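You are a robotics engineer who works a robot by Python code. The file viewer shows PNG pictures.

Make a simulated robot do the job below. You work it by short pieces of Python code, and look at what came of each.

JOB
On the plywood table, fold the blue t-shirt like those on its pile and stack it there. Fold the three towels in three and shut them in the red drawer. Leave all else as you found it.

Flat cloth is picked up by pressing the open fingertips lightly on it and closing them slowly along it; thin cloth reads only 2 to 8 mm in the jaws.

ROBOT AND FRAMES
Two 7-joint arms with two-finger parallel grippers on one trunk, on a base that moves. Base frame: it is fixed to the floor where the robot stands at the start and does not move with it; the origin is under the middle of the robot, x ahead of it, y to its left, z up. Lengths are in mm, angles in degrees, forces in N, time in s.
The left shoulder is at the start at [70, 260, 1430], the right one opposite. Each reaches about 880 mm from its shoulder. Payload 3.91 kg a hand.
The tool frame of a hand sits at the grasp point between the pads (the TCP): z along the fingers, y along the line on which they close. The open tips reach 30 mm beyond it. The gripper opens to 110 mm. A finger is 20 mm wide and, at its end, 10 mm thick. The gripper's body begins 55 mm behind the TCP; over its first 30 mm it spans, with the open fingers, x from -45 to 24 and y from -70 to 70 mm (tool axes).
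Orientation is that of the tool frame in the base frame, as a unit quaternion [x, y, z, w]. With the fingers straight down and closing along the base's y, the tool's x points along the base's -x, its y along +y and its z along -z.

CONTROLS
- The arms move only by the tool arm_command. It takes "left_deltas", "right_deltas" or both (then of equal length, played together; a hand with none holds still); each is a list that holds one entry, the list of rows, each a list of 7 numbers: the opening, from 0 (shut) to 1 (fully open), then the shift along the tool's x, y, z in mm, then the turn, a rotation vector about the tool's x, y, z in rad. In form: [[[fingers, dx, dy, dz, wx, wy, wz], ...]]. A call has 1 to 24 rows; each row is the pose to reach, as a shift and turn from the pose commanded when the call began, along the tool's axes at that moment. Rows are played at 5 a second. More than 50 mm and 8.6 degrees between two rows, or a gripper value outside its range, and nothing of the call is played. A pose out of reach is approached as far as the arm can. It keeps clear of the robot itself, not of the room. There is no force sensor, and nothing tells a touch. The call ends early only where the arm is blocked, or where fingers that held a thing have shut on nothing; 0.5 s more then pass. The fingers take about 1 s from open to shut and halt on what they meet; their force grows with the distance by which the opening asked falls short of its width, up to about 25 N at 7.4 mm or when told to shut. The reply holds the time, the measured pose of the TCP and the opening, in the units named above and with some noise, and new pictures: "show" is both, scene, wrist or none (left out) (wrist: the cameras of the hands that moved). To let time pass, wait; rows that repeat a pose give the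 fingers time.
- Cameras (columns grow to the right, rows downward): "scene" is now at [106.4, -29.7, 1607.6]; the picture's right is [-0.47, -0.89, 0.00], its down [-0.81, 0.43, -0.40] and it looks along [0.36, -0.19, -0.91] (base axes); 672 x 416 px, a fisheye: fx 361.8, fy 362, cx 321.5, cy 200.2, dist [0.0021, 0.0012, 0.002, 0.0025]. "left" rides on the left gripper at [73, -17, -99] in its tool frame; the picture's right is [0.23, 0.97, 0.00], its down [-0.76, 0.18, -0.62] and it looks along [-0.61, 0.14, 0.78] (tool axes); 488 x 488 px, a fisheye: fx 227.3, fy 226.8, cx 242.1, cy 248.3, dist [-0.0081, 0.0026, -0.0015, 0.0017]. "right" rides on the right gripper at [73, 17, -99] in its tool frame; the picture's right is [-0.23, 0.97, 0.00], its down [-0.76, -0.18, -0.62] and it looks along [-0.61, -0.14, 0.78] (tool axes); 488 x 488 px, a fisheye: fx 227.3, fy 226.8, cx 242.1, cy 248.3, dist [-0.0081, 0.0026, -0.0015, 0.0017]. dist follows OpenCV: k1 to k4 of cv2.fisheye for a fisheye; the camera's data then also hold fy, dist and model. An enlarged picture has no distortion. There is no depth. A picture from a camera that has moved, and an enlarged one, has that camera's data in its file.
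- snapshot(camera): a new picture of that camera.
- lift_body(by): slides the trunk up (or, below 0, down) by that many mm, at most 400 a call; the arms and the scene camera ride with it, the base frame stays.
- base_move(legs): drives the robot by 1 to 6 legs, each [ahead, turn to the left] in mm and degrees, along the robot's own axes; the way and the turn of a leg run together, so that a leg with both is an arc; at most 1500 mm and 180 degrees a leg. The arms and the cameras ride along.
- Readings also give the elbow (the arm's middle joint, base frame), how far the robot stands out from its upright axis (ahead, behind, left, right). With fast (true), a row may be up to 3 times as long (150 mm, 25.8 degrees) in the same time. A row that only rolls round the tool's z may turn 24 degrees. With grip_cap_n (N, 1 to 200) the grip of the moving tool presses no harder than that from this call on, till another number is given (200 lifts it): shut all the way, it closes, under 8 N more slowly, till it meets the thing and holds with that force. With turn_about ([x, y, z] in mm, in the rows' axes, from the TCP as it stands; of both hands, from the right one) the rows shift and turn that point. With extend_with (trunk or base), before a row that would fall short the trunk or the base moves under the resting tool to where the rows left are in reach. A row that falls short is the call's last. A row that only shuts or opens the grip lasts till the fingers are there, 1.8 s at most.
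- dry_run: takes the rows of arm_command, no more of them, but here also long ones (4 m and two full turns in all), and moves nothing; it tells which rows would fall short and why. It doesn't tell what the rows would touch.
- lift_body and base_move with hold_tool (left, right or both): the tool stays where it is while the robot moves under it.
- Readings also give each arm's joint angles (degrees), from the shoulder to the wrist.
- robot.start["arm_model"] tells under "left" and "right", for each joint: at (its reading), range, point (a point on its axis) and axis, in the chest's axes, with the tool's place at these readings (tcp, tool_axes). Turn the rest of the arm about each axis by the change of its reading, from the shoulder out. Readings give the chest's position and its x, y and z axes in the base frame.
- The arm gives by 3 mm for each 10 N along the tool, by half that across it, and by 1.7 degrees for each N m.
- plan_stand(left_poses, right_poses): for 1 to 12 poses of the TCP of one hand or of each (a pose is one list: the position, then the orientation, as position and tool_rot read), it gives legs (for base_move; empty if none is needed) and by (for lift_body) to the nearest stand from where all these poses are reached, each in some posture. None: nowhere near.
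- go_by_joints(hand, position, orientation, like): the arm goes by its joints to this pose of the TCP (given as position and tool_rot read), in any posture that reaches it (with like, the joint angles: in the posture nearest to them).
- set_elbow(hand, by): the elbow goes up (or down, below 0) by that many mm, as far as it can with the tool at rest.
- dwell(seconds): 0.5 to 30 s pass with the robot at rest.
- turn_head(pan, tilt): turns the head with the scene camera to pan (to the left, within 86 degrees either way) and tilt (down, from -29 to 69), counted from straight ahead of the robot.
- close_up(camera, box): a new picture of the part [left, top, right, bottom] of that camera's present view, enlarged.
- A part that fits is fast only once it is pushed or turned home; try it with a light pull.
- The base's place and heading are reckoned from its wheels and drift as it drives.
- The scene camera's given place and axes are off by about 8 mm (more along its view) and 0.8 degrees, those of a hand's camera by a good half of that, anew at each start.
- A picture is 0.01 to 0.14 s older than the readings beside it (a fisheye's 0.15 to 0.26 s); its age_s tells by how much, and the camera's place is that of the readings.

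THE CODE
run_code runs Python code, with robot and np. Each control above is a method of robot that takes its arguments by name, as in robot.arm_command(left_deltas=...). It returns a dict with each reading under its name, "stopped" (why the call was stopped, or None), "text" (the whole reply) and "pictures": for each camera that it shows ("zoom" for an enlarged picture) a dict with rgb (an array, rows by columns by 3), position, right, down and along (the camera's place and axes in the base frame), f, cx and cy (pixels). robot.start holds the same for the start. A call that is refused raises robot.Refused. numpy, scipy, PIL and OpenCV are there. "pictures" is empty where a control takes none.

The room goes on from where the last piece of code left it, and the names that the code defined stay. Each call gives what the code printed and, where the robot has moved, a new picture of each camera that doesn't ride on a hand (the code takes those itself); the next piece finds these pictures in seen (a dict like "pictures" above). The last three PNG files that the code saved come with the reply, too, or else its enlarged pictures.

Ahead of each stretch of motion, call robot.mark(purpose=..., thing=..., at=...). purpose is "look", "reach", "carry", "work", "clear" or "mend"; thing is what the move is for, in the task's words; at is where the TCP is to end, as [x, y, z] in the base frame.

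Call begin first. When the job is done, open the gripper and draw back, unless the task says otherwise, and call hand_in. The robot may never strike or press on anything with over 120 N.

Request:
begin()

```text
The code runs in /workdir/runs/start0.
t: 0.0
left_position: [521.0, 65.4, 937.9]
left_tool_rot: [0.0, 1.0, 0.0, 0.0]
left_width: 109.9
left_joint angles: [22.5, -8.7, -24.5, 77.5, 9.2, -101.5, 16.9]
left_elbow: [238.0, 190.0, 1097.0]
right_position: [371.8, -346.9, 885.2]
right_tool_rot: [0.001, 1.0, 0.001, -0.001]
right_width: 109.9
right_joint angles: [-4.2, 0.3, 13.0, 104.4, 7.1, -100.5, -19.9]
right_elbow: [72.0, -269.0, 1050.0]
trunk travel left (down, up): [-940.0, 0.0]
robot x, y, heading: [-1.3, 0.3, 0.1]
stands out: [570.0, 280.0, 320.0, 420.0]
chest position: [0.2, -0.1, 1429.9]
chest axes: [[1.0, 0.0, -0.0001], [0.0, 1.0, 0.0001], [0.0001, -0.0001, 1.0]]
head pan, tilt: [-27.7, 66.2]
at 0 s; pictures: scene
```

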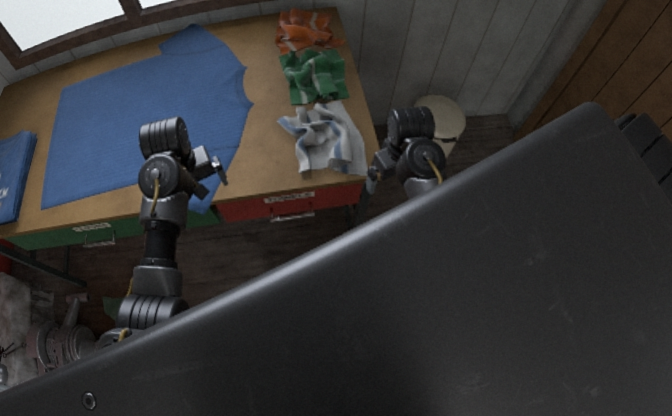

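```python
print(robot.start.keys())
for k,v in robot.start.items():
    if k not in('pictures','text'): print(k, v)
p=robot.start['pictures']['scene']
print({k:v for k,v in p.items() if k!='rgb'})
from PIL import Image
Image.fromarray(p['rgb']).resize((1344,832),Image.LANCZOS).save('s0.png')
for c in ['left','right']:
    r=robot.snapshot(camera=c)
    Image.fromarray(r['pictures'][c]['rgb']).resize((976,976),Image.LANCZOS).save(c+'0.png')
    print({k:v for k,v in r['pictures'][c].items() if k!='rgb'})
```

```text
dict_keys(['stopped', 'text', 't', 'left_position', 'left_tool_rot', 'left_width', 'left_joint angles', 'left_elbow', 'right_position', 'right_tool_rot', 'right_width', 'right_joint angles', 'right_elbow', 'trunk travel left (down, up)', 'robot x, y, heading', 'stands out', 'chest position', 'chest axes', 'head pan, tilt', 'pictures', 'arm_model'])
stopped None
t 0.0
left_position [521.0, 65.4, 937.9]
left_tool_rot [0.0, 1.0, 0.0, 0.0]
left_width 109.9
left_joint angles [22.5, -8.7, -24.5, 77.5, 9.2, -101.5, 16.9]
left_elbow [238.0, 190.0, 1097.0]
right_position [371.8, -346.9, 885.2]
right_tool_rot [0.001, 1.0, 0.001, -0.001]
right_width 109.9
right_joint angles [-4.2, 0.3, 13.0, 104.4, 7.1, -100.5, -19.9]
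right_elbow [72.0, -269.0, 1050.0]
trunk travel left (down, up) [-940.0, 0.0]
robot x, y, heading [-1.3, 0.3, 0.1]
stands out [570.0, 280.0, 320.0, 420.0]
chest position [0.2, -0.1, 1429.9]
chest axes [[1.0, 0.0, -0.0001], [0.0, 1.0, 0.0001], [0.0001, -0.0001, 1.0]]
head pan, tilt [-27.7, 66.2]
arm_model {'left': {'at': [22.47, -8.71, -24.54, 77.47, 9.17, -101.55, 16.92], 'range': [[-66.0, 170.0], [-23.0, 147.0], [-147.0, 147.0], [2.0, 144.0], [-84.0, 84.0], [-115.0, 115.0], [-172.0, 172.0]], 'point': [[69.8, 187.9, 0.1], [69.8, 260.3, 0.1], [112.7, 243.1, -103.6], [238.1, 190.2, -333.0], [448.1, 87.8, -317.4], [520.8, 65.7, -301.8], [520.8, 65.7, -356.8]], 'axis': [[0.0, -1.0, 0.0001], [0.9241, 0.0, 0.3823], [-0.3779, 0.1515, 0.9134], [-0.4364, -0.8992, -0.0314], [-0.1917, 0.0589, 0.9797], [-0.2908, -0.9568, 0.0006], [-0.0002, 0.0007, 1.0]], 'slides': [False, False, False, False, False, False, False], 'tcp': [520.8, 65.6, -491.8], 'tool_axes': [[-1.0, -0.0003, -0.0002], [-0.0003, 1.0, -0.0007], [0.0002, -0.0007, -1.0]]}, 'right': {'at': [-4.23, 0.25, 13.03, 104.36, 7.09, -100.46, -19.89], 'range': [[-66.0, 170.0], [-23.0, 147.0], [-147.0, 147.0], [2.0, 144.0], [-84.0, 84.0], [-115.0, 115.0], [-172.0, 172.0]], 'point': [[69.8, -187.7, 0.1], [69.8, -260.0, 0.1], [61.5, -260.5, -113.1], [72.1, -268.7, -379.5], [300.0, -321.0, -368.5], [371.7, -347.0, -354.5], [371.7, -346.9, -409.5]], 'axis': [[0.0, -1.0, 0.0001], [-0.9973, 0.0, 0.0736], [-0.0736, -0.0045, -0.9973], [-0.2245, -0.9743, 0.0209], [0.1696, -0.0602, -0.9837], [-0.3411, -0.94, -0.0013], [-0.001, 0.0017, -1.0]], 'slides': [False, False, False, False, False, False, False], 'tcp': [371.5, -346.7, -544.5], 'tool_axes': [[-1.0, 0.001, 0.001], [0.001, 1.0, 0.0017], [-0.001, 0.0017, -1.0]]}}
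{'position': array([ 106.4,  -29.7, 1607.6]), 'right': array([-0.4652, -0.8852,  0.    ]), 'down': array([-0.8097,  0.4256, -0.4041]), 'along': array([ 0.3577, -0.188 , -0.9147]), 'f': 361.8, 'cx': 321.5, 'cy': 200.2, 'fy': 362.0, 'dist': array([0.0021, 0.0012, 0.002 , 0.0025]), 'model': 'fisheye', 'age_s': 0.175}
{'position': array([ 447.2,   48.9, 1036.5]), 'right': array([-0.2278,  0.9737, -0.0025]), 'down': array([0.7598, 0.1794, 0.625 ]), 'along': array([ 0.609 ,  0.1404, -0.7807]), 'f': 227.3, 'cx': 242.1, 'cy': 248.3, 'fy': 226.8, 'dist': array([-0.0081,  0.0026, -0.0015,  0.0017]), 'model': 'fisheye', 'age_s': 0.188}
{'position': array([ 298.8, -330.4,  983.9]), 'right': array([0.2278, 0.9737, 0.001 ]), 'down': array([ 0.7605, -0.1786,  0.6243]), 'along': array([ 0.6081, -0.1415, -0.7812]), 'f': 227.3, 'cx': 242.1, 'cy': 248.3, 'fy': 226.8, 'dist': array([-0.0081,  0.0026, -0.0015,  0.0017]), 'model': 'fisheye', 'age_s': 0.253}
at 0 s; pictures: s0.png, left0.png, right0.png
```

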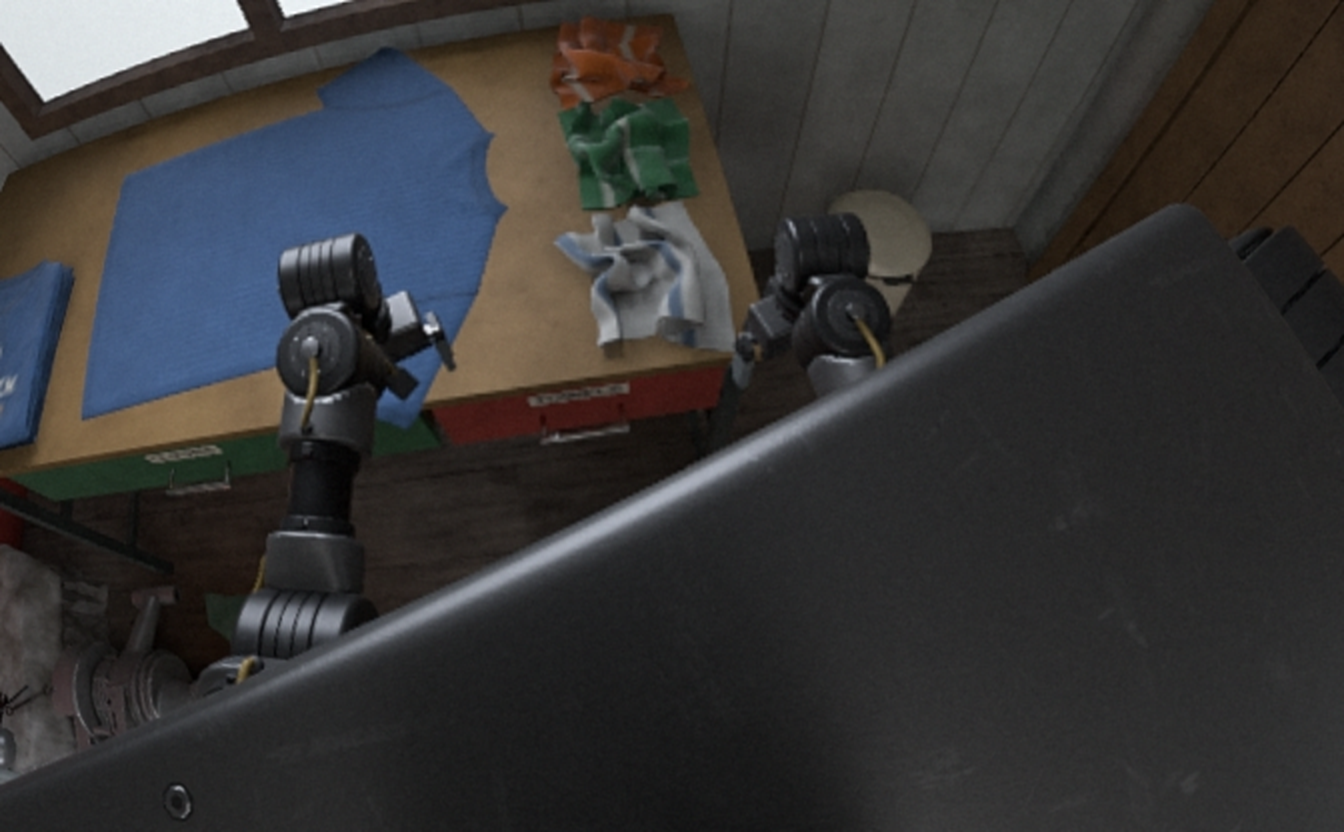

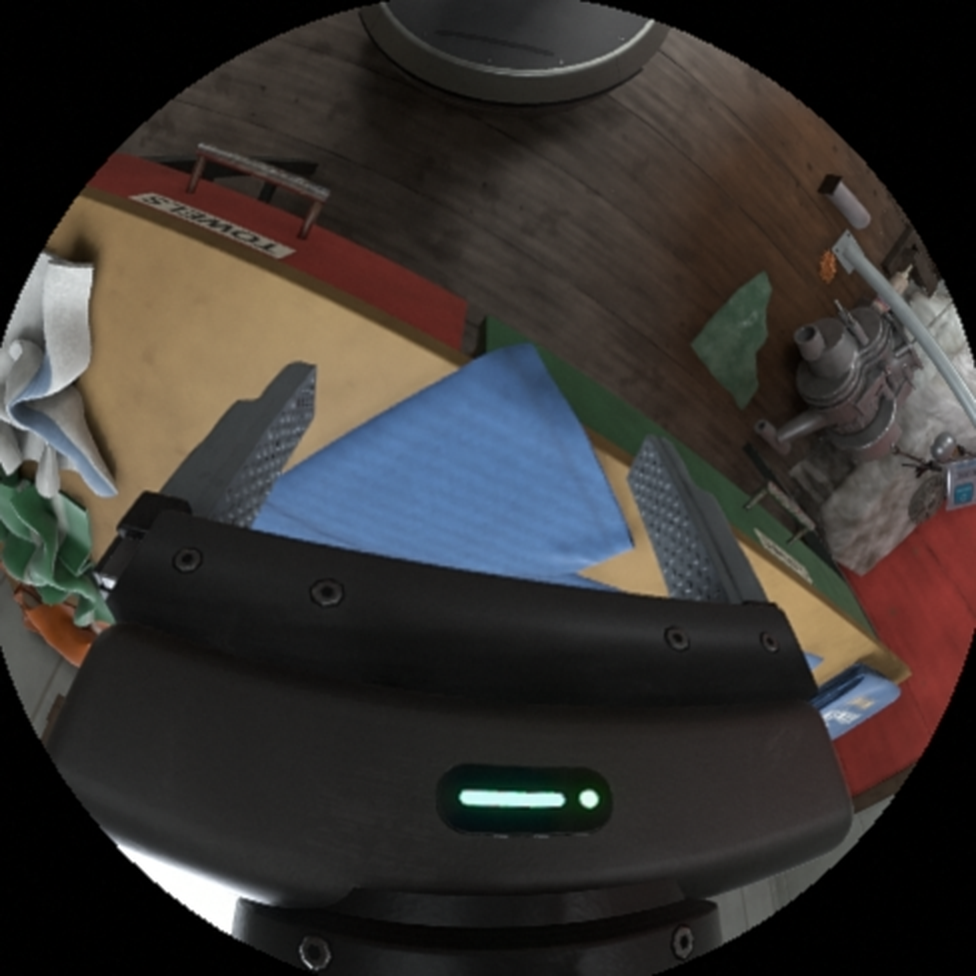

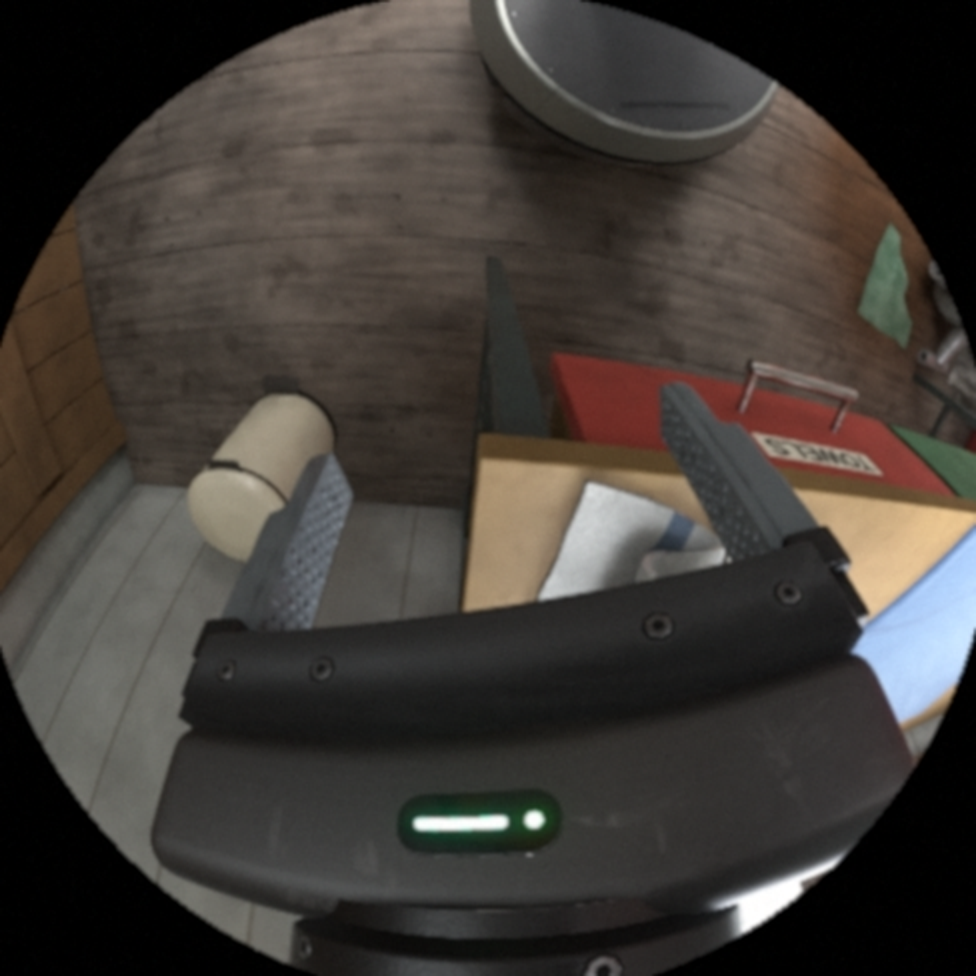

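```python
import cv2, numpy as np
from PIL import Image
from scipy.spatial.transform import Rotation as Rot
def ray(p,u,v):
    x=(u-p['cx'])/p['f']; y=(v-p['cy'])/p.get('fy',p['f'])
    if p.get('model')=='fisheye':
        td=np.hypot(x,y); k=p['dist']; th=td
        for _ in range(10):
            f=th*(1+k[0]*th**2+k[1]*th**4+k[2]*th**6+k[3]*th**8)-td
            df=1+3*k[0]*th**2+5*k[1]*th**4+7*k[2]*th**6+9*k[3]*th**8
            th-=f/df
        s=np.sin(th)/max(td,1e-9)
        d=np.array([x*s,y*s,np.cos(th)])
    else: d=np.array([x,y,1.])
    w=d[0]*np.array(p['right'])+d[1]*np.array(p['down'])+d[2]*np.array(p['along'])
    return w/np.linalg.norm(w)
def onz(p,u,v,z):
    d=ray(p,u,v); o=np.array(p['position']); return o+d*(z-o[2])/d[2]
def proj(p,P):
    P=np.asarray(P,float); Q=P-np.array(p['position'])
    x=Q@np.array(p['right']); y=Q@np.array(p['down']); z=Q@np.array(p['along'])
    if p.get('model')=='fisheye':
        r=np.hypot(x,y); th=np.arctan2(r,z); k=p['dist']
        td=th*(1+k[0]*th**2+k[1]*th**4+k[2]*th**6+k[3]*th**8); s=td/np.maximum(r,1e-9)
        return np.stack([p['cx']+p['f']*x*s,p['cy']+p.get('fy',p['f'])*y*s],-1)
    z=np.maximum(z,1e-3)
    return np.stack([p['cx']+p['f']*x/z,p['cy']+p.get('fy',p['f'])*y/z],-1)
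def tri(obs):
    A=np.zeros((3,3)); b=np.zeros(3)
    for p,u,v in obs:
        d=ray(p,u,v); M=np.eye(3)-np.outer(d,d); A+=M; b+=M@np.array(p['position'])
    X=np.linalg.solve(A,b)
    return X,[float(np.linalg.norm(np.cross(X-np.array(p['position']),ray(p,u,v)))) for p,u,v in obs]
def save(p,name,s=2):
    im=p['rgb']; Image.fromarray(im).resize((int(im.shape[1]*s),int(im.shape[0]*s)),Image.LANCZOS).save(name)
S0=robot.start['pictures']['scene']
L0=robot.snapshot(camera='left')['pictures']['left']
R0=robot.snapshot(camera='right')['pictures']['right']
robot.mark(purpose='look',thing='table with t-shirt, pile and towels',at=[521,65,938])
r=robot.turn_head(pan=20,tilt=48)
S1=r['pictures']['scene']; save(S1,'s1.png')
print(r['text'])
```

```text
t: 1.6
left_position: [521.0, 65.4, 937.9]
left_tool_rot: [0.0, 1.0, 0.0, 0.0]
left_width: 109.9
left_joint angles: [22.5, -8.7, -24.5, 77.5, 9.2, -101.5, 16.9]
left_elbow: [238.0, 190.0, 1097.0]
right_position: [371.8, -346.8, 885.2]
right_tool_rot: [0.001, 1.0, 0.001, -0.001]
right_width: 109.9
right_joint angles: [-4.2, 0.2, 13.0, 104.4, 7.1, -100.5, -19.9]
right_elbow: [72.0, -269.0, 1050.0]
trunk travel left (down, up): [-940.0, 0.0]
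robot x, y, heading: [-1.3, 0.3, 0.1]
stands out: [570.0, 280.0, 320.0, 420.0]
chest position: [0.2, -0.1, 1429.9]
chest axes: [[1.0, 0.0, -0.0001], [0.0, 1.0, 0.0001], [0.0001, -0.0001, 1.0]]
head pan, tilt: [20.1, 48.1]
at 2 s; pictures: scene, s1.png
```

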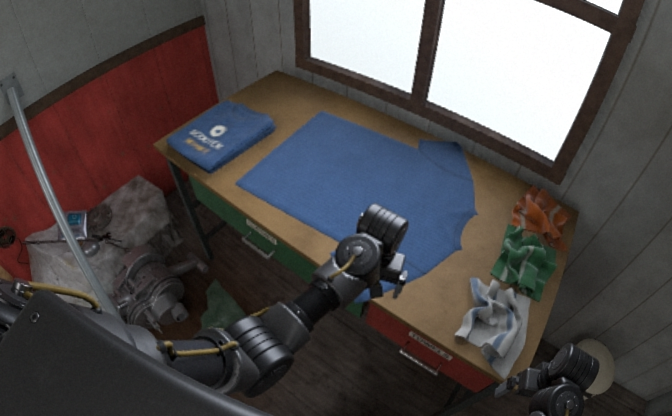

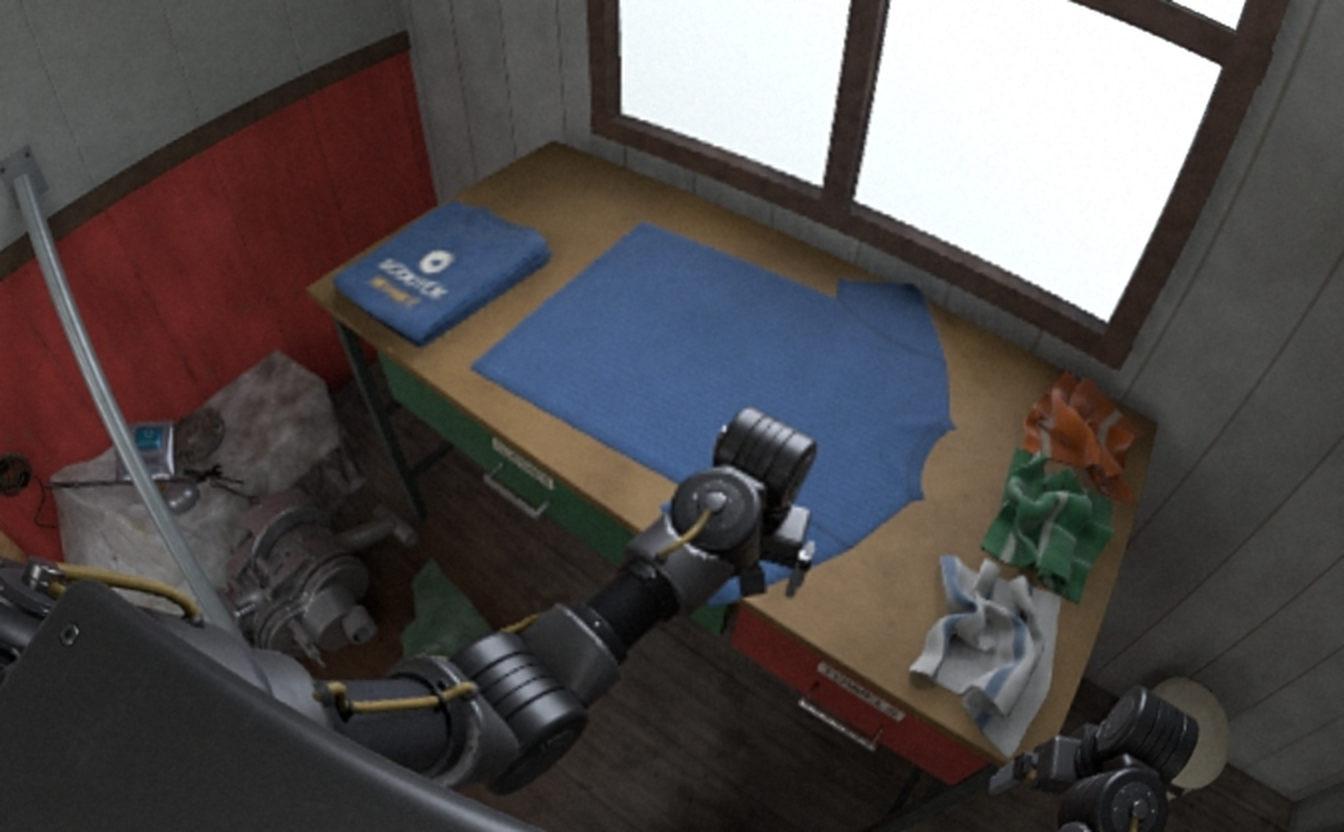

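```python
def zoom(cam,box,name):
    r=robot.close_up(camera=cam,box=box); p=r['pictures']['zoom']; Image.fromarray(p['rgb']).save(name); return p
Zp=zoom('scene',[150,80,300,190],'zp.png')
Zt=zoom('scene',[430,170,600,390],'zt.png')
Zs=zoom('scene',[220,90,500,320],'zs.png')
print(Zp['rgb'].shape,{k:v for k,v in Zp.items() if k!='rgb'})
# table corner near right
print(tri([(R0,478/2,456/2),(S0,737/2,352/2)]))
print(tri([(R0,478/2,456/2),(S1,1007/2,762/2)]))
# sleeve corner
print(tri([(L0,632/2,547/2),(S1,662/2,508/2)]))
print(tri([(L0,116/2,494/2),(S1,941/2,556/2),(S0,556/2,241/2)]))
print(tri([(R0,590/2,482/2),(S1,1014/2,752/2),(S0,731/2,351/2)]))
```

```text
(672, 672, 3) {'position': array([ 130.7,   29.3, 1631.3]), 'right': array([ 3.433e-01, -9.392e-01, -1.000e-04]), 'down': array([-0.6992, -0.2554, -0.6678]), 'along': array([ 0.6272,  0.2293, -0.7444]), 'f': 1415.0, 'cx': 755.9, 'cy': 620.6, 'age_s': 0.174}
(array([ 464.79044508, -369.72260162,  715.54701846]), [6.897098682315007, 6.897098682315038])
(array([ 466.18182736, -370.94840439,  714.63286484]), [5.725876497633734, 5.7258764976338234])
(array([626.70827876, 186.99050458, 836.53403449]), [3.9973040636819928, 3.9973040636819355])
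(array([ 680.53302899, -195.10960736,  821.75465928]), [1.5918857841422984, 5.882330566332841, 4.322290321098891])
(array([ 422.07268471, -315.1560443 ,  835.8466348 ]), [5.112620311978249, 10.336142667412554, 5.3682643432258095])
at 2 s; pictures: zp.png, zt.png, zs.png
```

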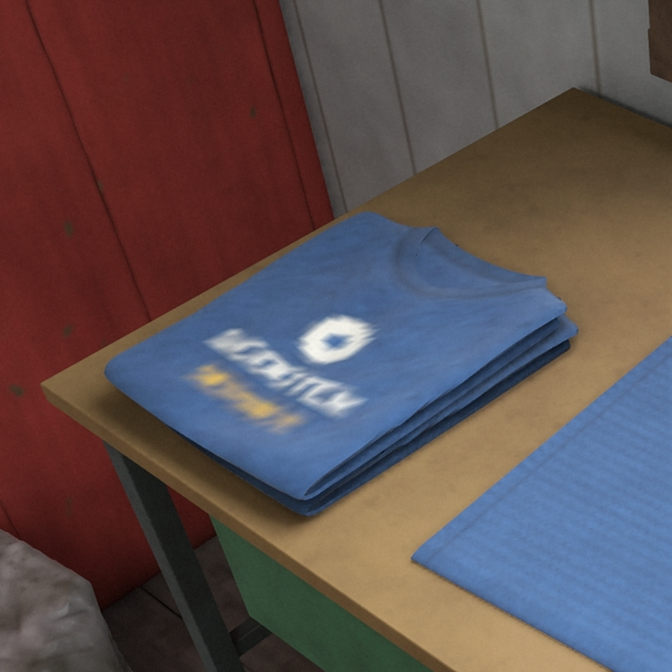

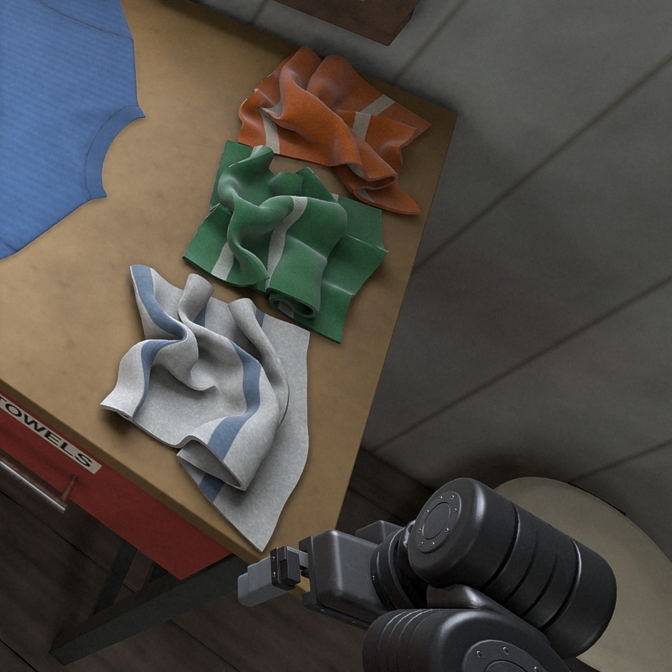

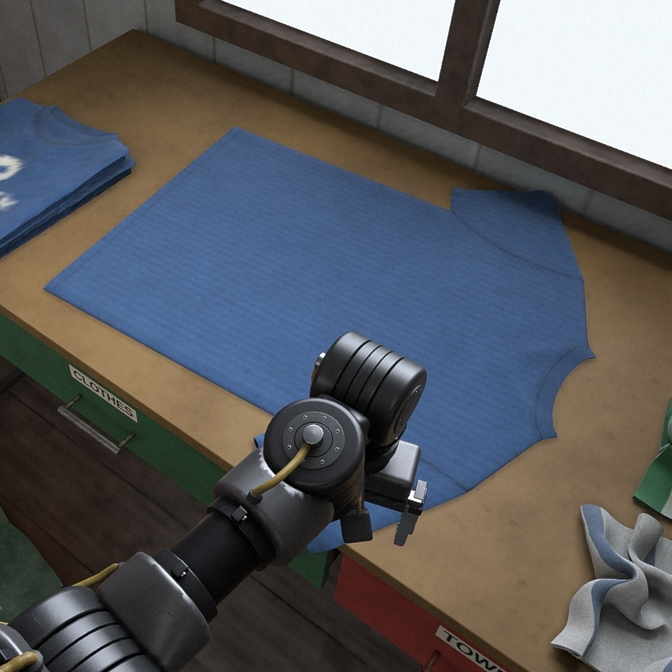

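```python
ZR=zoom('right',[220,160,460,320],'zr.png')
ZL=zoom('left',[10,50,270,260],'zl.png')
Zd=zoom('scene',[350,260,550,410],'zd.png')
```

```text
at 2 s; pictures: zr.png, zl.png, zd.png
```

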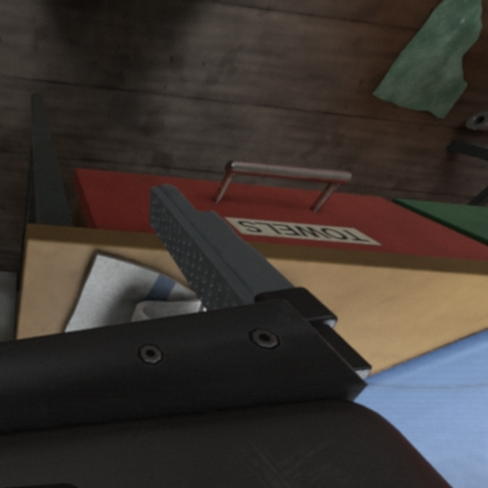

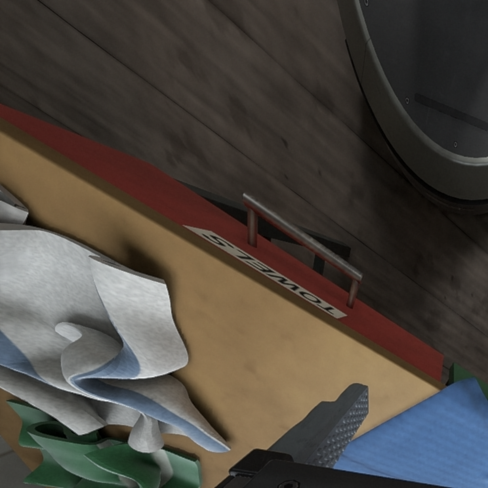

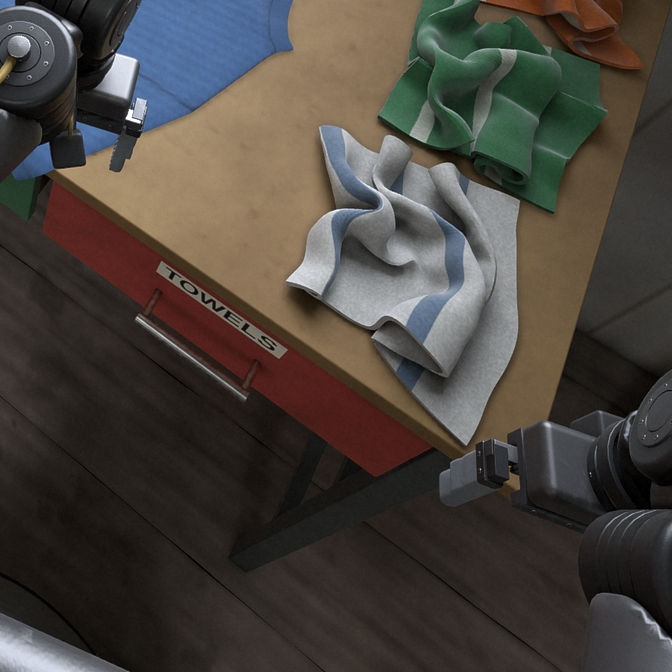

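```python
np.set_printoptions(precision=1,suppress=True)
print('handle right end',tri([(ZR,229,165),(ZL,246,197),(Zd,246,398)]))
print('handle left end',tri([(ZR,351,177),(ZL,361,277),(Zd,138,318)]))
print('label r-bottom',tri([(ZR,224,218),(Zd,279,358)]))
print('label l-bottom',tri([(ZR,354,228),(ZL,346,315),(Zd,156,271)]))
print('label l-top',tri([(ZR,380,245),(Zd,161,261)]))
print('towel corner',tri([(ZR,97,252),(Zd,467,445)]))
print('drawer r-bottom',tri([(ZR,76,168),(Zd,375,477)]))
print('drawer l-bottom',tri([(ZR,382,196),(ZL,444,355),(Zd,42,232)]))
print('towel tip',tri([(ZL,230,449),(Zd,320,125)]))
print('towel tip2',tri([(ZL,165,282),(Zd,286,281)]))
print('sleeve', tri([(L0,529/2,343/2),(Zs,308,551)]),tri([(L0,633/2,547/2),(Zs,256,437)]))
```

```text
handle right end (array([ 433.7, -171.4,  715.9]), [1.422064528533897, 6.72375370976138, 5.400207318467171])
handle left end (array([469.7, -60.6, 720.7]), [1.2325721508941683, 6.313889092129473, 5.306391776161701])
label r-bottom (array([ 467.5, -190.4,  755.4]), [1.9455068612234705, 1.9455068612235662])
label l-bottom (array([507.2, -67. , 751.2]), [0.4328750093839994, 5.6428981871230555, 5.227536355461274])
label l-top (array([509.2, -69. , 779.2]), [1.8157479610245861, 1.8157479610244684])
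towel corner (array([ 420.8, -315.2,  833.4]), [4.09228428113876, 4.092284281138903])
drawer r-bottom (array([ 425.7, -307.3,  668.6]), [1.2186696942126956, 1.2186696942127522])
drawer l-bottom (array([547. ,  52. , 658.3]), [1.3221519638575194, 6.503492583394599, 5.438110902849954])
towel tip (array([ 682.4, -194.4,  821.3]), [4.560380250467522, 4.56038025046766])
towel tip2 (array([ 502.6, -170.2,  829.6]), [6.127962500931028, 6.1279625009310426])
sleeve (array([504.4,  81.9, 859.3]), [1.9060481513096996, 1.9060481513097878]) (array([629.2, 187.5, 836.7]), [6.2309920307084425, 6.230992030708418])
at 2 s; pictures: none, as the robot has not moved
```

```python
from PIL import ImageDraw
TH=np.radians(-18.6)
def TF(a,b,z=0):  # table frame: a into table, b to left
    return np.array([a*np.cos(TH)-b*np.sin(TH), a*np.sin(TH)+b*np.cos(TH), z])
def FT(P):
    P=np.asarray(P,float); return np.array([P[0]*np.cos(TH)+P[1]*np.sin(TH), -P[0]*np.sin(TH)+P[1]*np.cos(TH), P[2] if len(P)>2 else 0])
def ortho(p,z,a0,a1,b0,b1,s=1.0,name=None,grid=100,pts=()):
    W=int((b1-b0)*s); H=int((a1-a0)*s)
    bb=b1-(np.arange(W)+.5)/s; aa=a1-(np.arange(H)+.5)/s
    A,B=np.meshgrid(aa,bb,indexing='ij')
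    P=np.stack([A*np.cos(TH)-B*np.sin(TH),A*np.sin(TH)+B*np.cos(TH),np.full_like(A,z)],-1)
    uv=proj(p,P).astype(np.float32)
    im=cv2.remap(p['rgb'],uv[...,0],uv[...,1],cv2.INTER_CUBIC)
    if name:
        I=Image.fromarray(im); d=ImageDraw.Draw(I,'RGBA')
        if grid:
            for a in range(int(np.ceil(a0/grid))*grid,int(a1)+1,grid):
                y=(a1-a)*s; d.line([(0,y),(W,y)],fill=(255,255,0,70)); d.text((2,y+1),str(a),fill=(255,255,0,255))
            for b in range(int(np.ceil(b0/grid))*grid,int(b1)+1,grid):
                x=(b1-b)*s; d.line([(x,0),(x,H)],fill=(255,255,0,70)); d.text((x+2,2),str(b),fill=(255,255,0,255))
        for q in pts:
            x=(b1-q[1])*s; y=(a1-q[0])*s; d.ellipse([x-3,y-3,x+3,y+3],outline=(255,0,0,255))
        I.save(name)
    return im
ortho(S1,820,400,1400,-350,1450,0.8,'o1.png')
ortho(S0,820,400,1400,-350,1450,0.8,'o0.png')
```

```text
at 2 s; pictures: o1.png, o0.png
```

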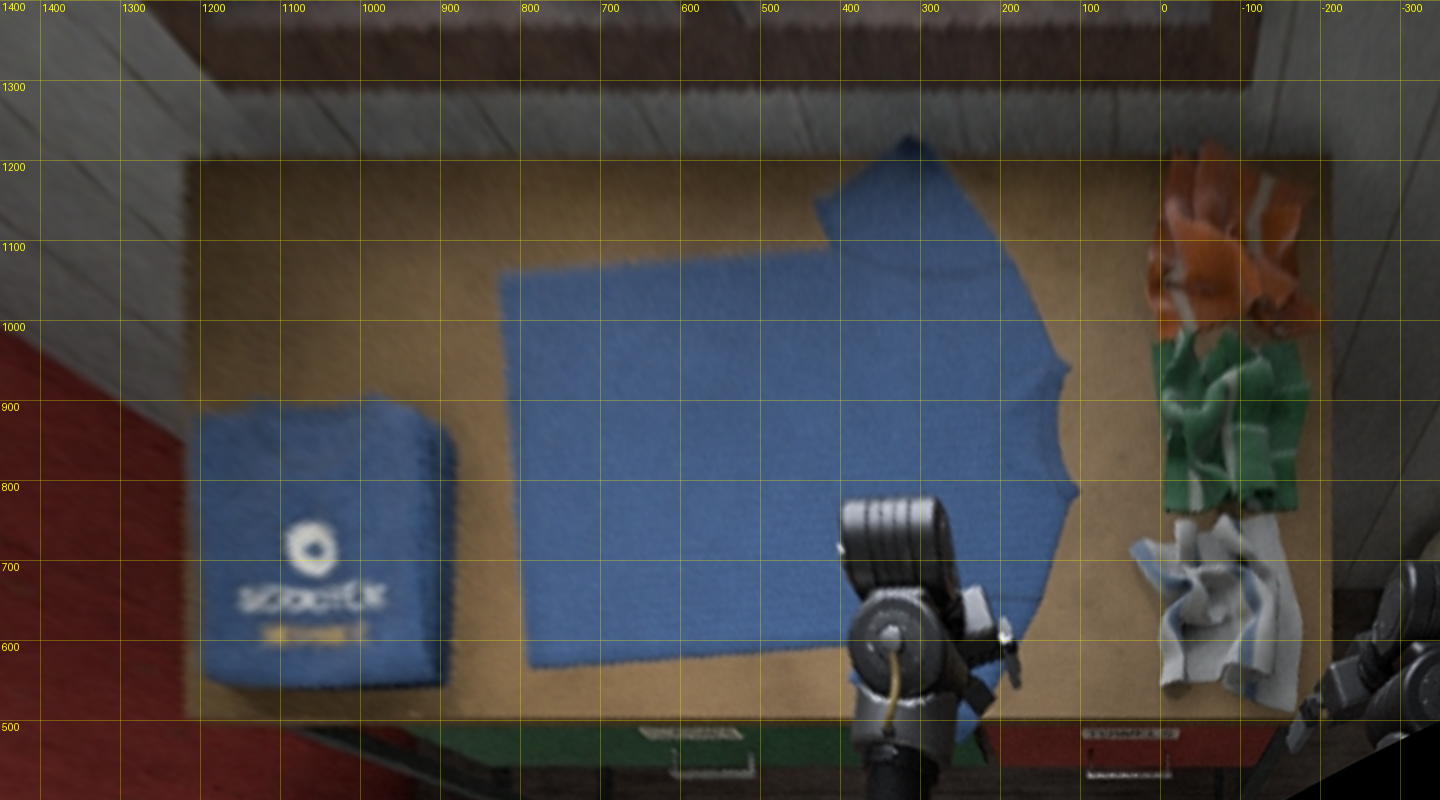

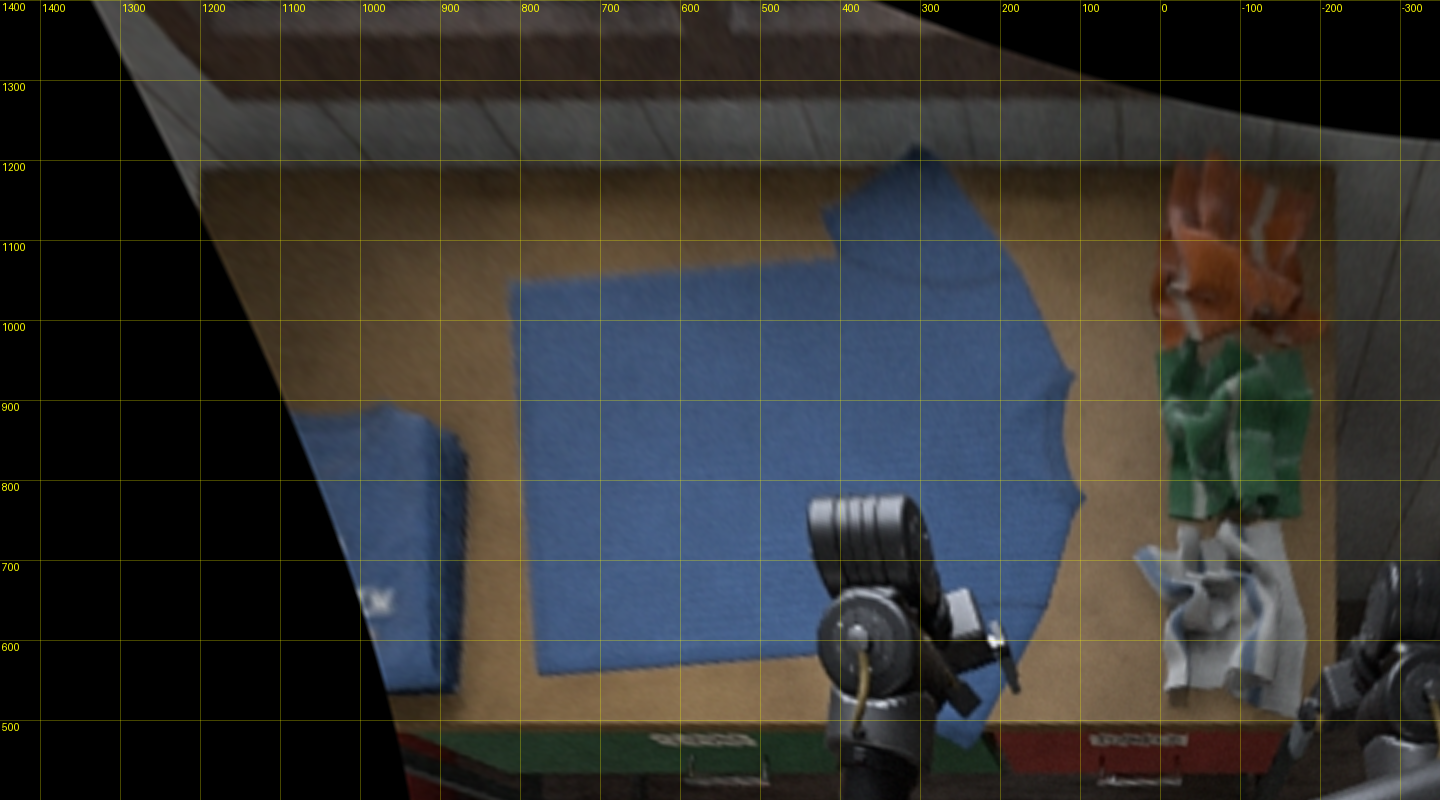

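```python
ortho(S1,0,-400,1300,-700,1600,0.5,'f1.png')
ortho(L0,0,-400,1300,-700,1600,0.5,'f2.png')
Zc=zoom('scene',[420,180,500,270],'zc.png')
```

```text
at 2 s; pictures: f1.png, f2.png, zc.png
```

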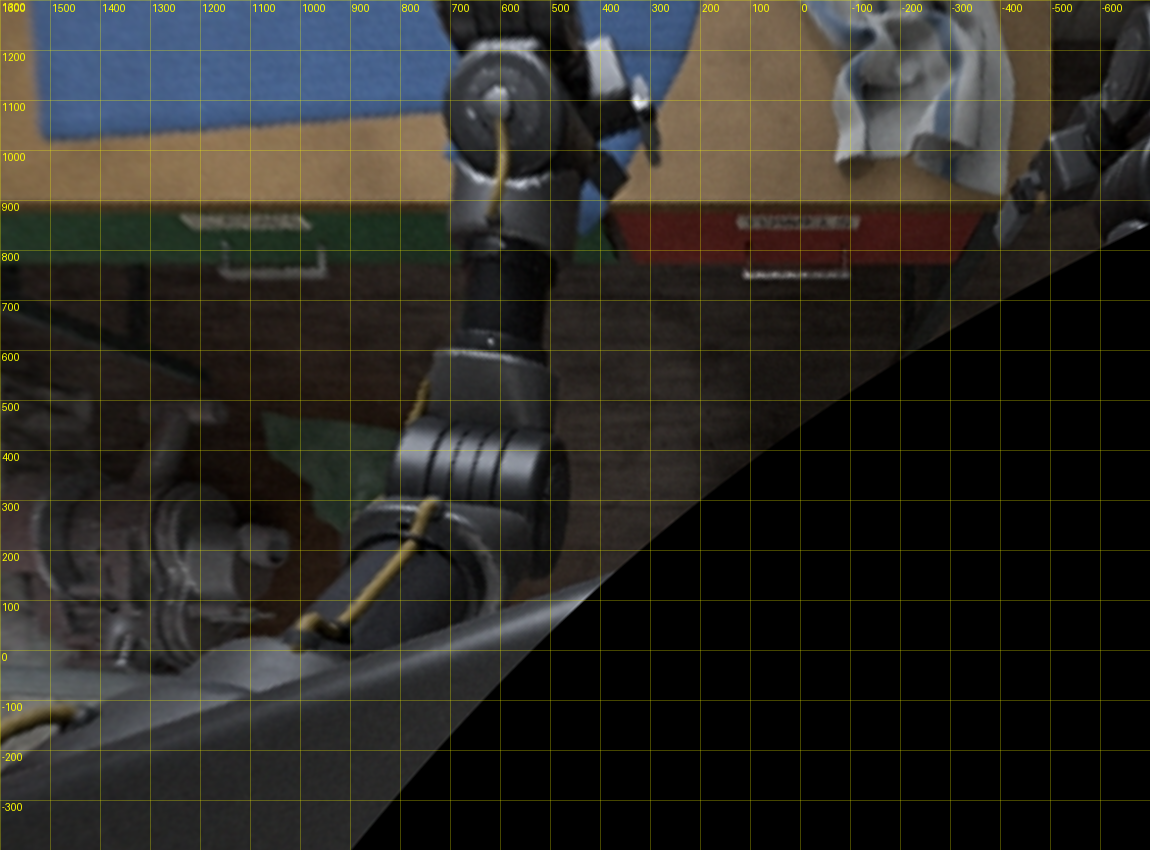

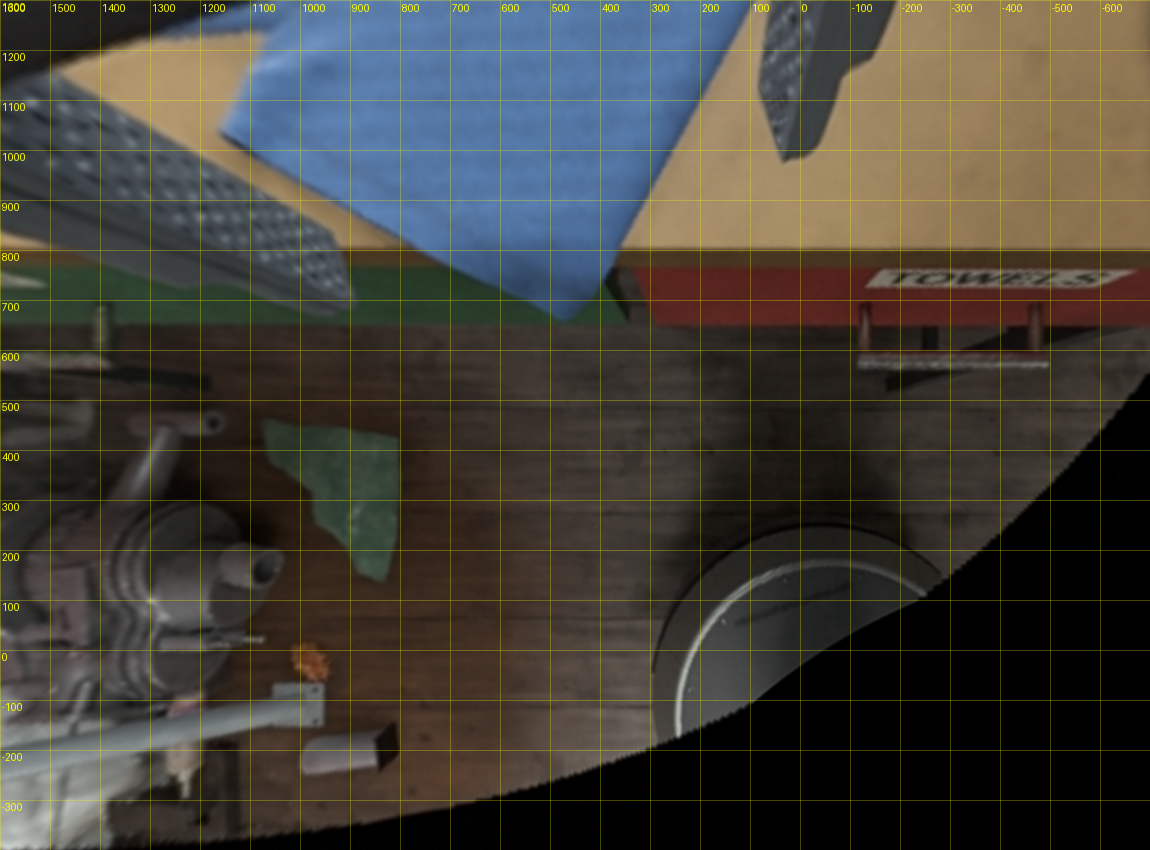

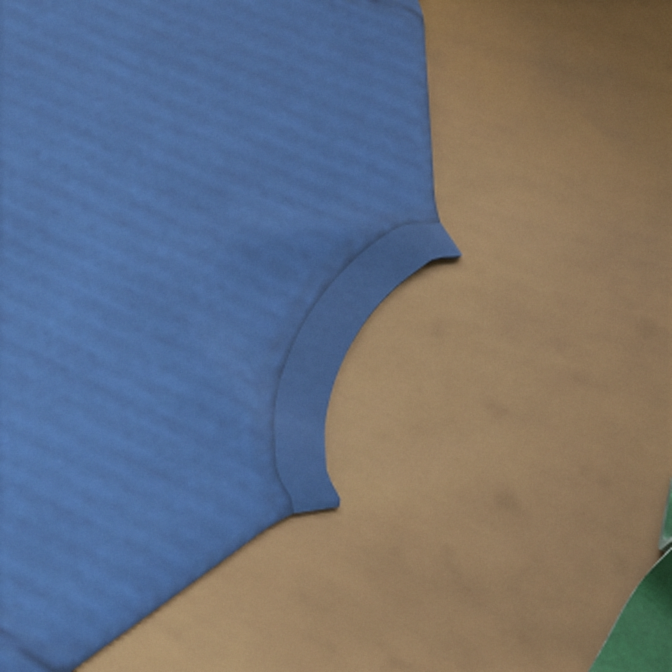

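```python
print('screw',tri([(S0,177/2,801/2),(S1,69/2,634/2)]))
for z in (1480,1500,1520):
    print(z,[onz(S0,u/2,v/2,z) for u,v in [(10,795),(400,605),(800,405),(1185,207)]],[onz(S1,u/2,v/2,z) for u,v in [(90,585),(300,715),(530,828)]])
for h in ('left','right'):
    print(robot.plan_stand.__doc__); break
Zp2=zoom('scene',[160,95,280,180],'zp2.png')
ortho(Zp2,870,480,960,840,1260,2,'op.png',grid=50)
print(FT([433.7,-171.4,715.9]),FT([469.7,-60.6,720.7]),FT([425.7,-307.3,668]),FT([547,52,658]))
```

```text
screw (array([ 113.1, -103.1, 1733.4]), [26.531630806182775, 26.53163080618265])
1480 [array([ 137. ,  112.4, 1480. ]), array([ 140.9,    2.1, 1480. ]), array([ 141.2,  -82.6, 1480. ]), array([ 137.4, -223.5, 1480. ])] [array([ 140.2,  197.2, 1480. ]), array([ 142.5,  115.7, 1480. ]), array([ 142.5,   57.7, 1480. ])]
1500 [array([ 132.2,   90.2, 1500. ]), array([ 135.5,   -2.9, 1500. ]), array([ 135.7,  -74.3, 1500. ]), array([ 132.6, -193.1, 1500. ])] [array([ 138.9,  175. , 1500. ]), array([ 141. ,  104.3, 1500. ]), array([ 140.9,   54. , 1500. ])]
1520 [array([ 127.4,   67.9, 1520. ]), array([ 130.1,   -7.9, 1520. ]), array([ 130.3,  -66. , 1520. ]), array([ 127.7, -162.8, 1520. ])] [array([ 137.7,  152.8, 1520. ]), array([ 139.4,   92.9, 1520. ]), array([ 139.4,   50.2, 1520. ])]
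None
[465.7 -24.1 715.9] [464.5  92.4 720.7] [ 501.5 -155.5  668. ] [501.8 223.8 658. ]
at 2 s; pictures: zp2.png, op.png
```

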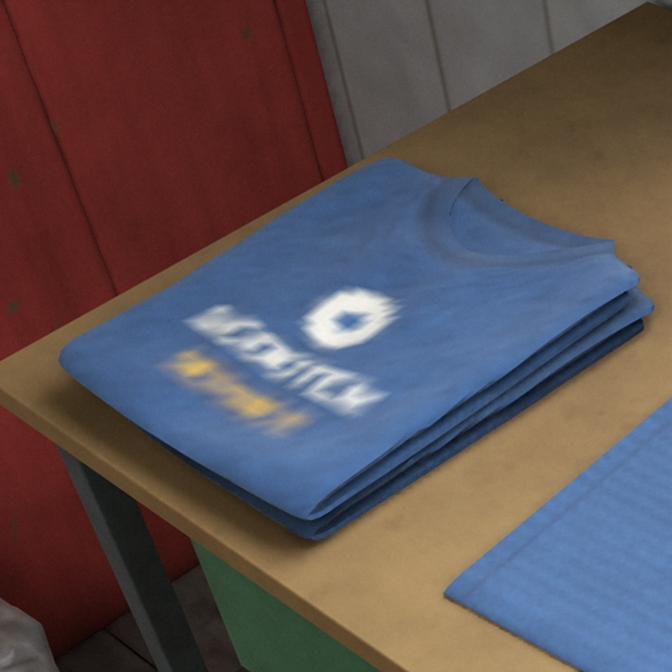

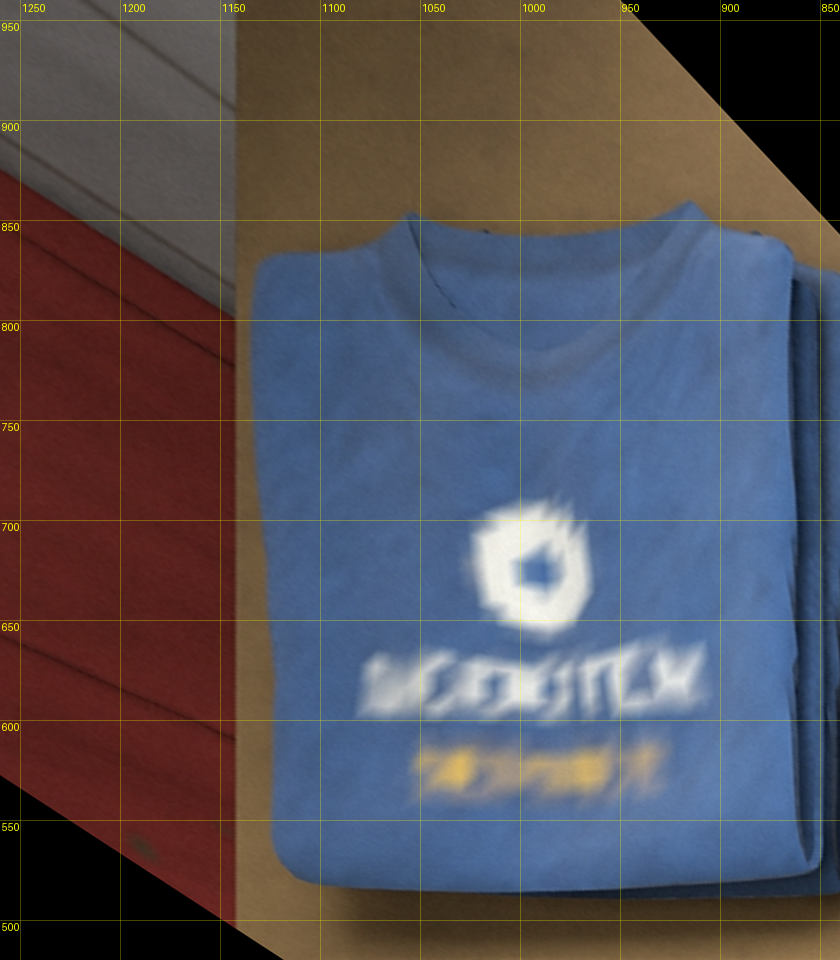

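```python
from scipy.optimize import least_squares
from scipy.spatial.transform import Slerp
AM=robot.start['arm_model']
def fk(h,q):
    m=AM[h]; R=np.eye(3); t=np.zeros(3); pts=[]
    for i in range(7):
        p=np.array(m['point'][i]); ax=np.array(m['axis'][i]); ax=ax/np.linalg.norm(ax)
        pts.append(R@p+t)
        Ri=Rot.from_rotvec(ax*np.radians(q[i]-m['at'][i])).as_matrix()
        t=t+R@(p-Ri@p); R=R@Ri
    return R@np.array(m['tcp'])+t, R@np.array(m['tool_axes']).T, pts
def ik(h,P,R,q0=None,w=0.02):
    m=AM[h]; lo=np.array([r[0] for r in m['range']])+2; hi=np.array([r[1] for r in m['range']])-2
    q0=np.clip(np.array(m['at'] if q0 is None else q0,float),lo+.1,hi-.1)
    def f(q):
        p,r,_=fk(h,q)
        return np.r_[p-P, 300*Rot.from_matrix(r.T@R).as_rotvec(), w*(q-q0)]
    s=least_squares(f,q0,bounds=(lo,hi))
    return s.x, np.linalg.norm(s.fun[:6])
def Rz(d): return Rot.from_euler('z',d,degrees=True).as_matrix()
RD=np.array([[-1,0,0],[0,1,0],[0,0,-1.]])
def ori(yaw=0,tilt=0,tdir=0):
    """tool orientation in TABLE frame: yaw about vertical (0: closing along b, camera to -a); then fingers lean by tilt toward direction tdir"""
    ax=np.array([np.sin(np.radians(tdir)),-np.cos(np.radians(tdir)),0])
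    return Rot.from_rotvec(ax*np.radians(tilt)).as_matrix()@Rz(yaw)@RD
def chk(h,stand,poses,q0=None):
    a,b,hd,zc=stand; q=q0
    for P,R in poses:
        Pc=Rz(-hd)@(np.array(P,float)-[a,b,zc]); q,e=ik(h,Pc,Rz(-hd)@R,q)
        print(h,np.array(P),'err %.1f'%e,q.round(0),'elbow',fk(h,q)[2][3].round(0))
    return q
print(ori(0,30,0)[:,2]*10)
st=(170,480,0,1380)
chk('left',st,[((580,765,855),ori(-90)),((410,765,880),ori(-90,20)),((510,765,950),ori(-90)),((610,765,870),ori(-90,-30))])
chk('right',st,[((485,270,855),ori(60,30)),((290,270,880),ori(60,30)),((510,270,1070),ori(60)),((730,270,870),ori(120,-30))])
st=(290,480,0,1200)
chk('left',st,[((880,790,855),ori(-90)),((680,790,870),ori(-90,35))])
chk('right',st,[((990,320,855),ori(120)),((570,320,870),ori(60,35))])
```

```text
[ 5.   0.  -8.7]
left [580 765 855] err 0.0 [   2.   -6.   16.  103.  -26. -104.  -81.] elbow [ 112.  230. -376.]
left [410 765 880] err 0.2 [-32.  21.   1. 133. -52. -72. -23.] elbow [ -90.  398. -316.]
left [510 765 950] err 32.3 [ -10.   -1.    5.  127.   -0. -113.  -95.] elbow [  35.  257. -378.]
left [610 765 870] err 56.6 [  23.    2.    1.   64.    0. -113.  -92.] elbow [ 243.  274. -337.]
right [485 270 855] err 0.0 [-28.   1. -18. 121.  31. -61. -78.] elbow [ -79. -256. -349.]
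right [290 270 880] err 0.0 [-59.   7. -24. 132.  31. -38. -73.] elbow [-240. -294. -217.]
right [ 510  270 1070] err 94.1 [  48.   39. -108.  142.   82. -113.  -35.] elbow [ 296. -473. -218.]
right [730 270 870] err 0.1 [  46.   -5.   -4.   29.    9. -105. -124.] elbow [ 364. -228. -237.]
left [880 790 855] err 39.1 [  34.    3.    4.   82.   -0. -113.  -95.] elbow [ 309.  283. -294.]
left [680 790 870] err 11.3 [   1.  -20.   27.  142.    0. -103. -124.] elbow [ 102.  141. -359.]
right [990 320 855] err 0.0 [  57.   -7.    2.   43.  -27. -101.  -89.] elbow [ 402. -217. -180.]
right [570 320 870] err 62.8 [  41.   31. -101.  142.   -0. -113.   40.] elbow [ 288. -426. -263.]
at 2 s; pictures: none, as the robot has not moved
```

```python
SEED=[[22,-8,-24,77,9,-101,17],[20,40,-30,80,-20,-90,0],[50,20,0,30,0,-90,0],[0,70,-60,90,-30,-70,0],[60,80,-70,40,-30,-60,0]]
def feas(h,P,R):
    best=(None,1e9)
    for s in SEED:
        q,e=ik(h,P,R,s,w=0.005)
        if e<best[1]: best=(q,e)
        if e<2: break
    return best
import time
t0=time.time()
for zc in (1430,1330,1230):
  for tilt in (0,-25):
    out=[]
    for x in (300,400,500,600,650,700,730):
        q,e=feas('left',np.array([x,260,860-zc]),ori(-90,tilt))
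        out.append('%d:%s'%(x,'ok(%d,%d)'%(q[1],q[5]) if e<2 else '%.0f'%e))
    print(zc,tilt,out)
print(time.time()-t0)
```

```text
1430 0 ['300:ok(-6,-94)', '400:ok(-3,-96)', '500:ok(1,-90)', '600:ok(6,-73)', '650:2', '700:40', '730:63']
1430 -25 ['300:ok(33,-16)', '400:ok(24,-8)', '500:ok(0,-104)', '600:32', '650:68', '700:105', '730:127']
1330 0 ['300:ok(0,-112)', '400:ok(40,-29)', '500:ok(-5,-110)', '600:ok(0,-101)', '650:ok(3,-89)', '700:ok(1,-73)', '730:23']
1330 -25 ['300:ok(38,-6)', '400:ok(31,2)', '500:ok(17,15)', '600:ok(1,-103)', '650:28', '700:67', '730:91']
1230 0 ['300:ok(26,-29)', '400:ok(41,-15)', '500:ok(36,-10)', '600:ok(26,-7)', '650:ok(-2,-110)', '700:ok(1,-98)', '730:ok(2,-86)']
1230 -25 ['300:ok(40,5)', '400:ok(34,13)', '500:ok(22,23)', '600:ok(5,-112)', '650:ok(0,-106)', '700:39', '730:64']
5.07802677154541
at 2 s; pictures: none, as the robot has not moved
```

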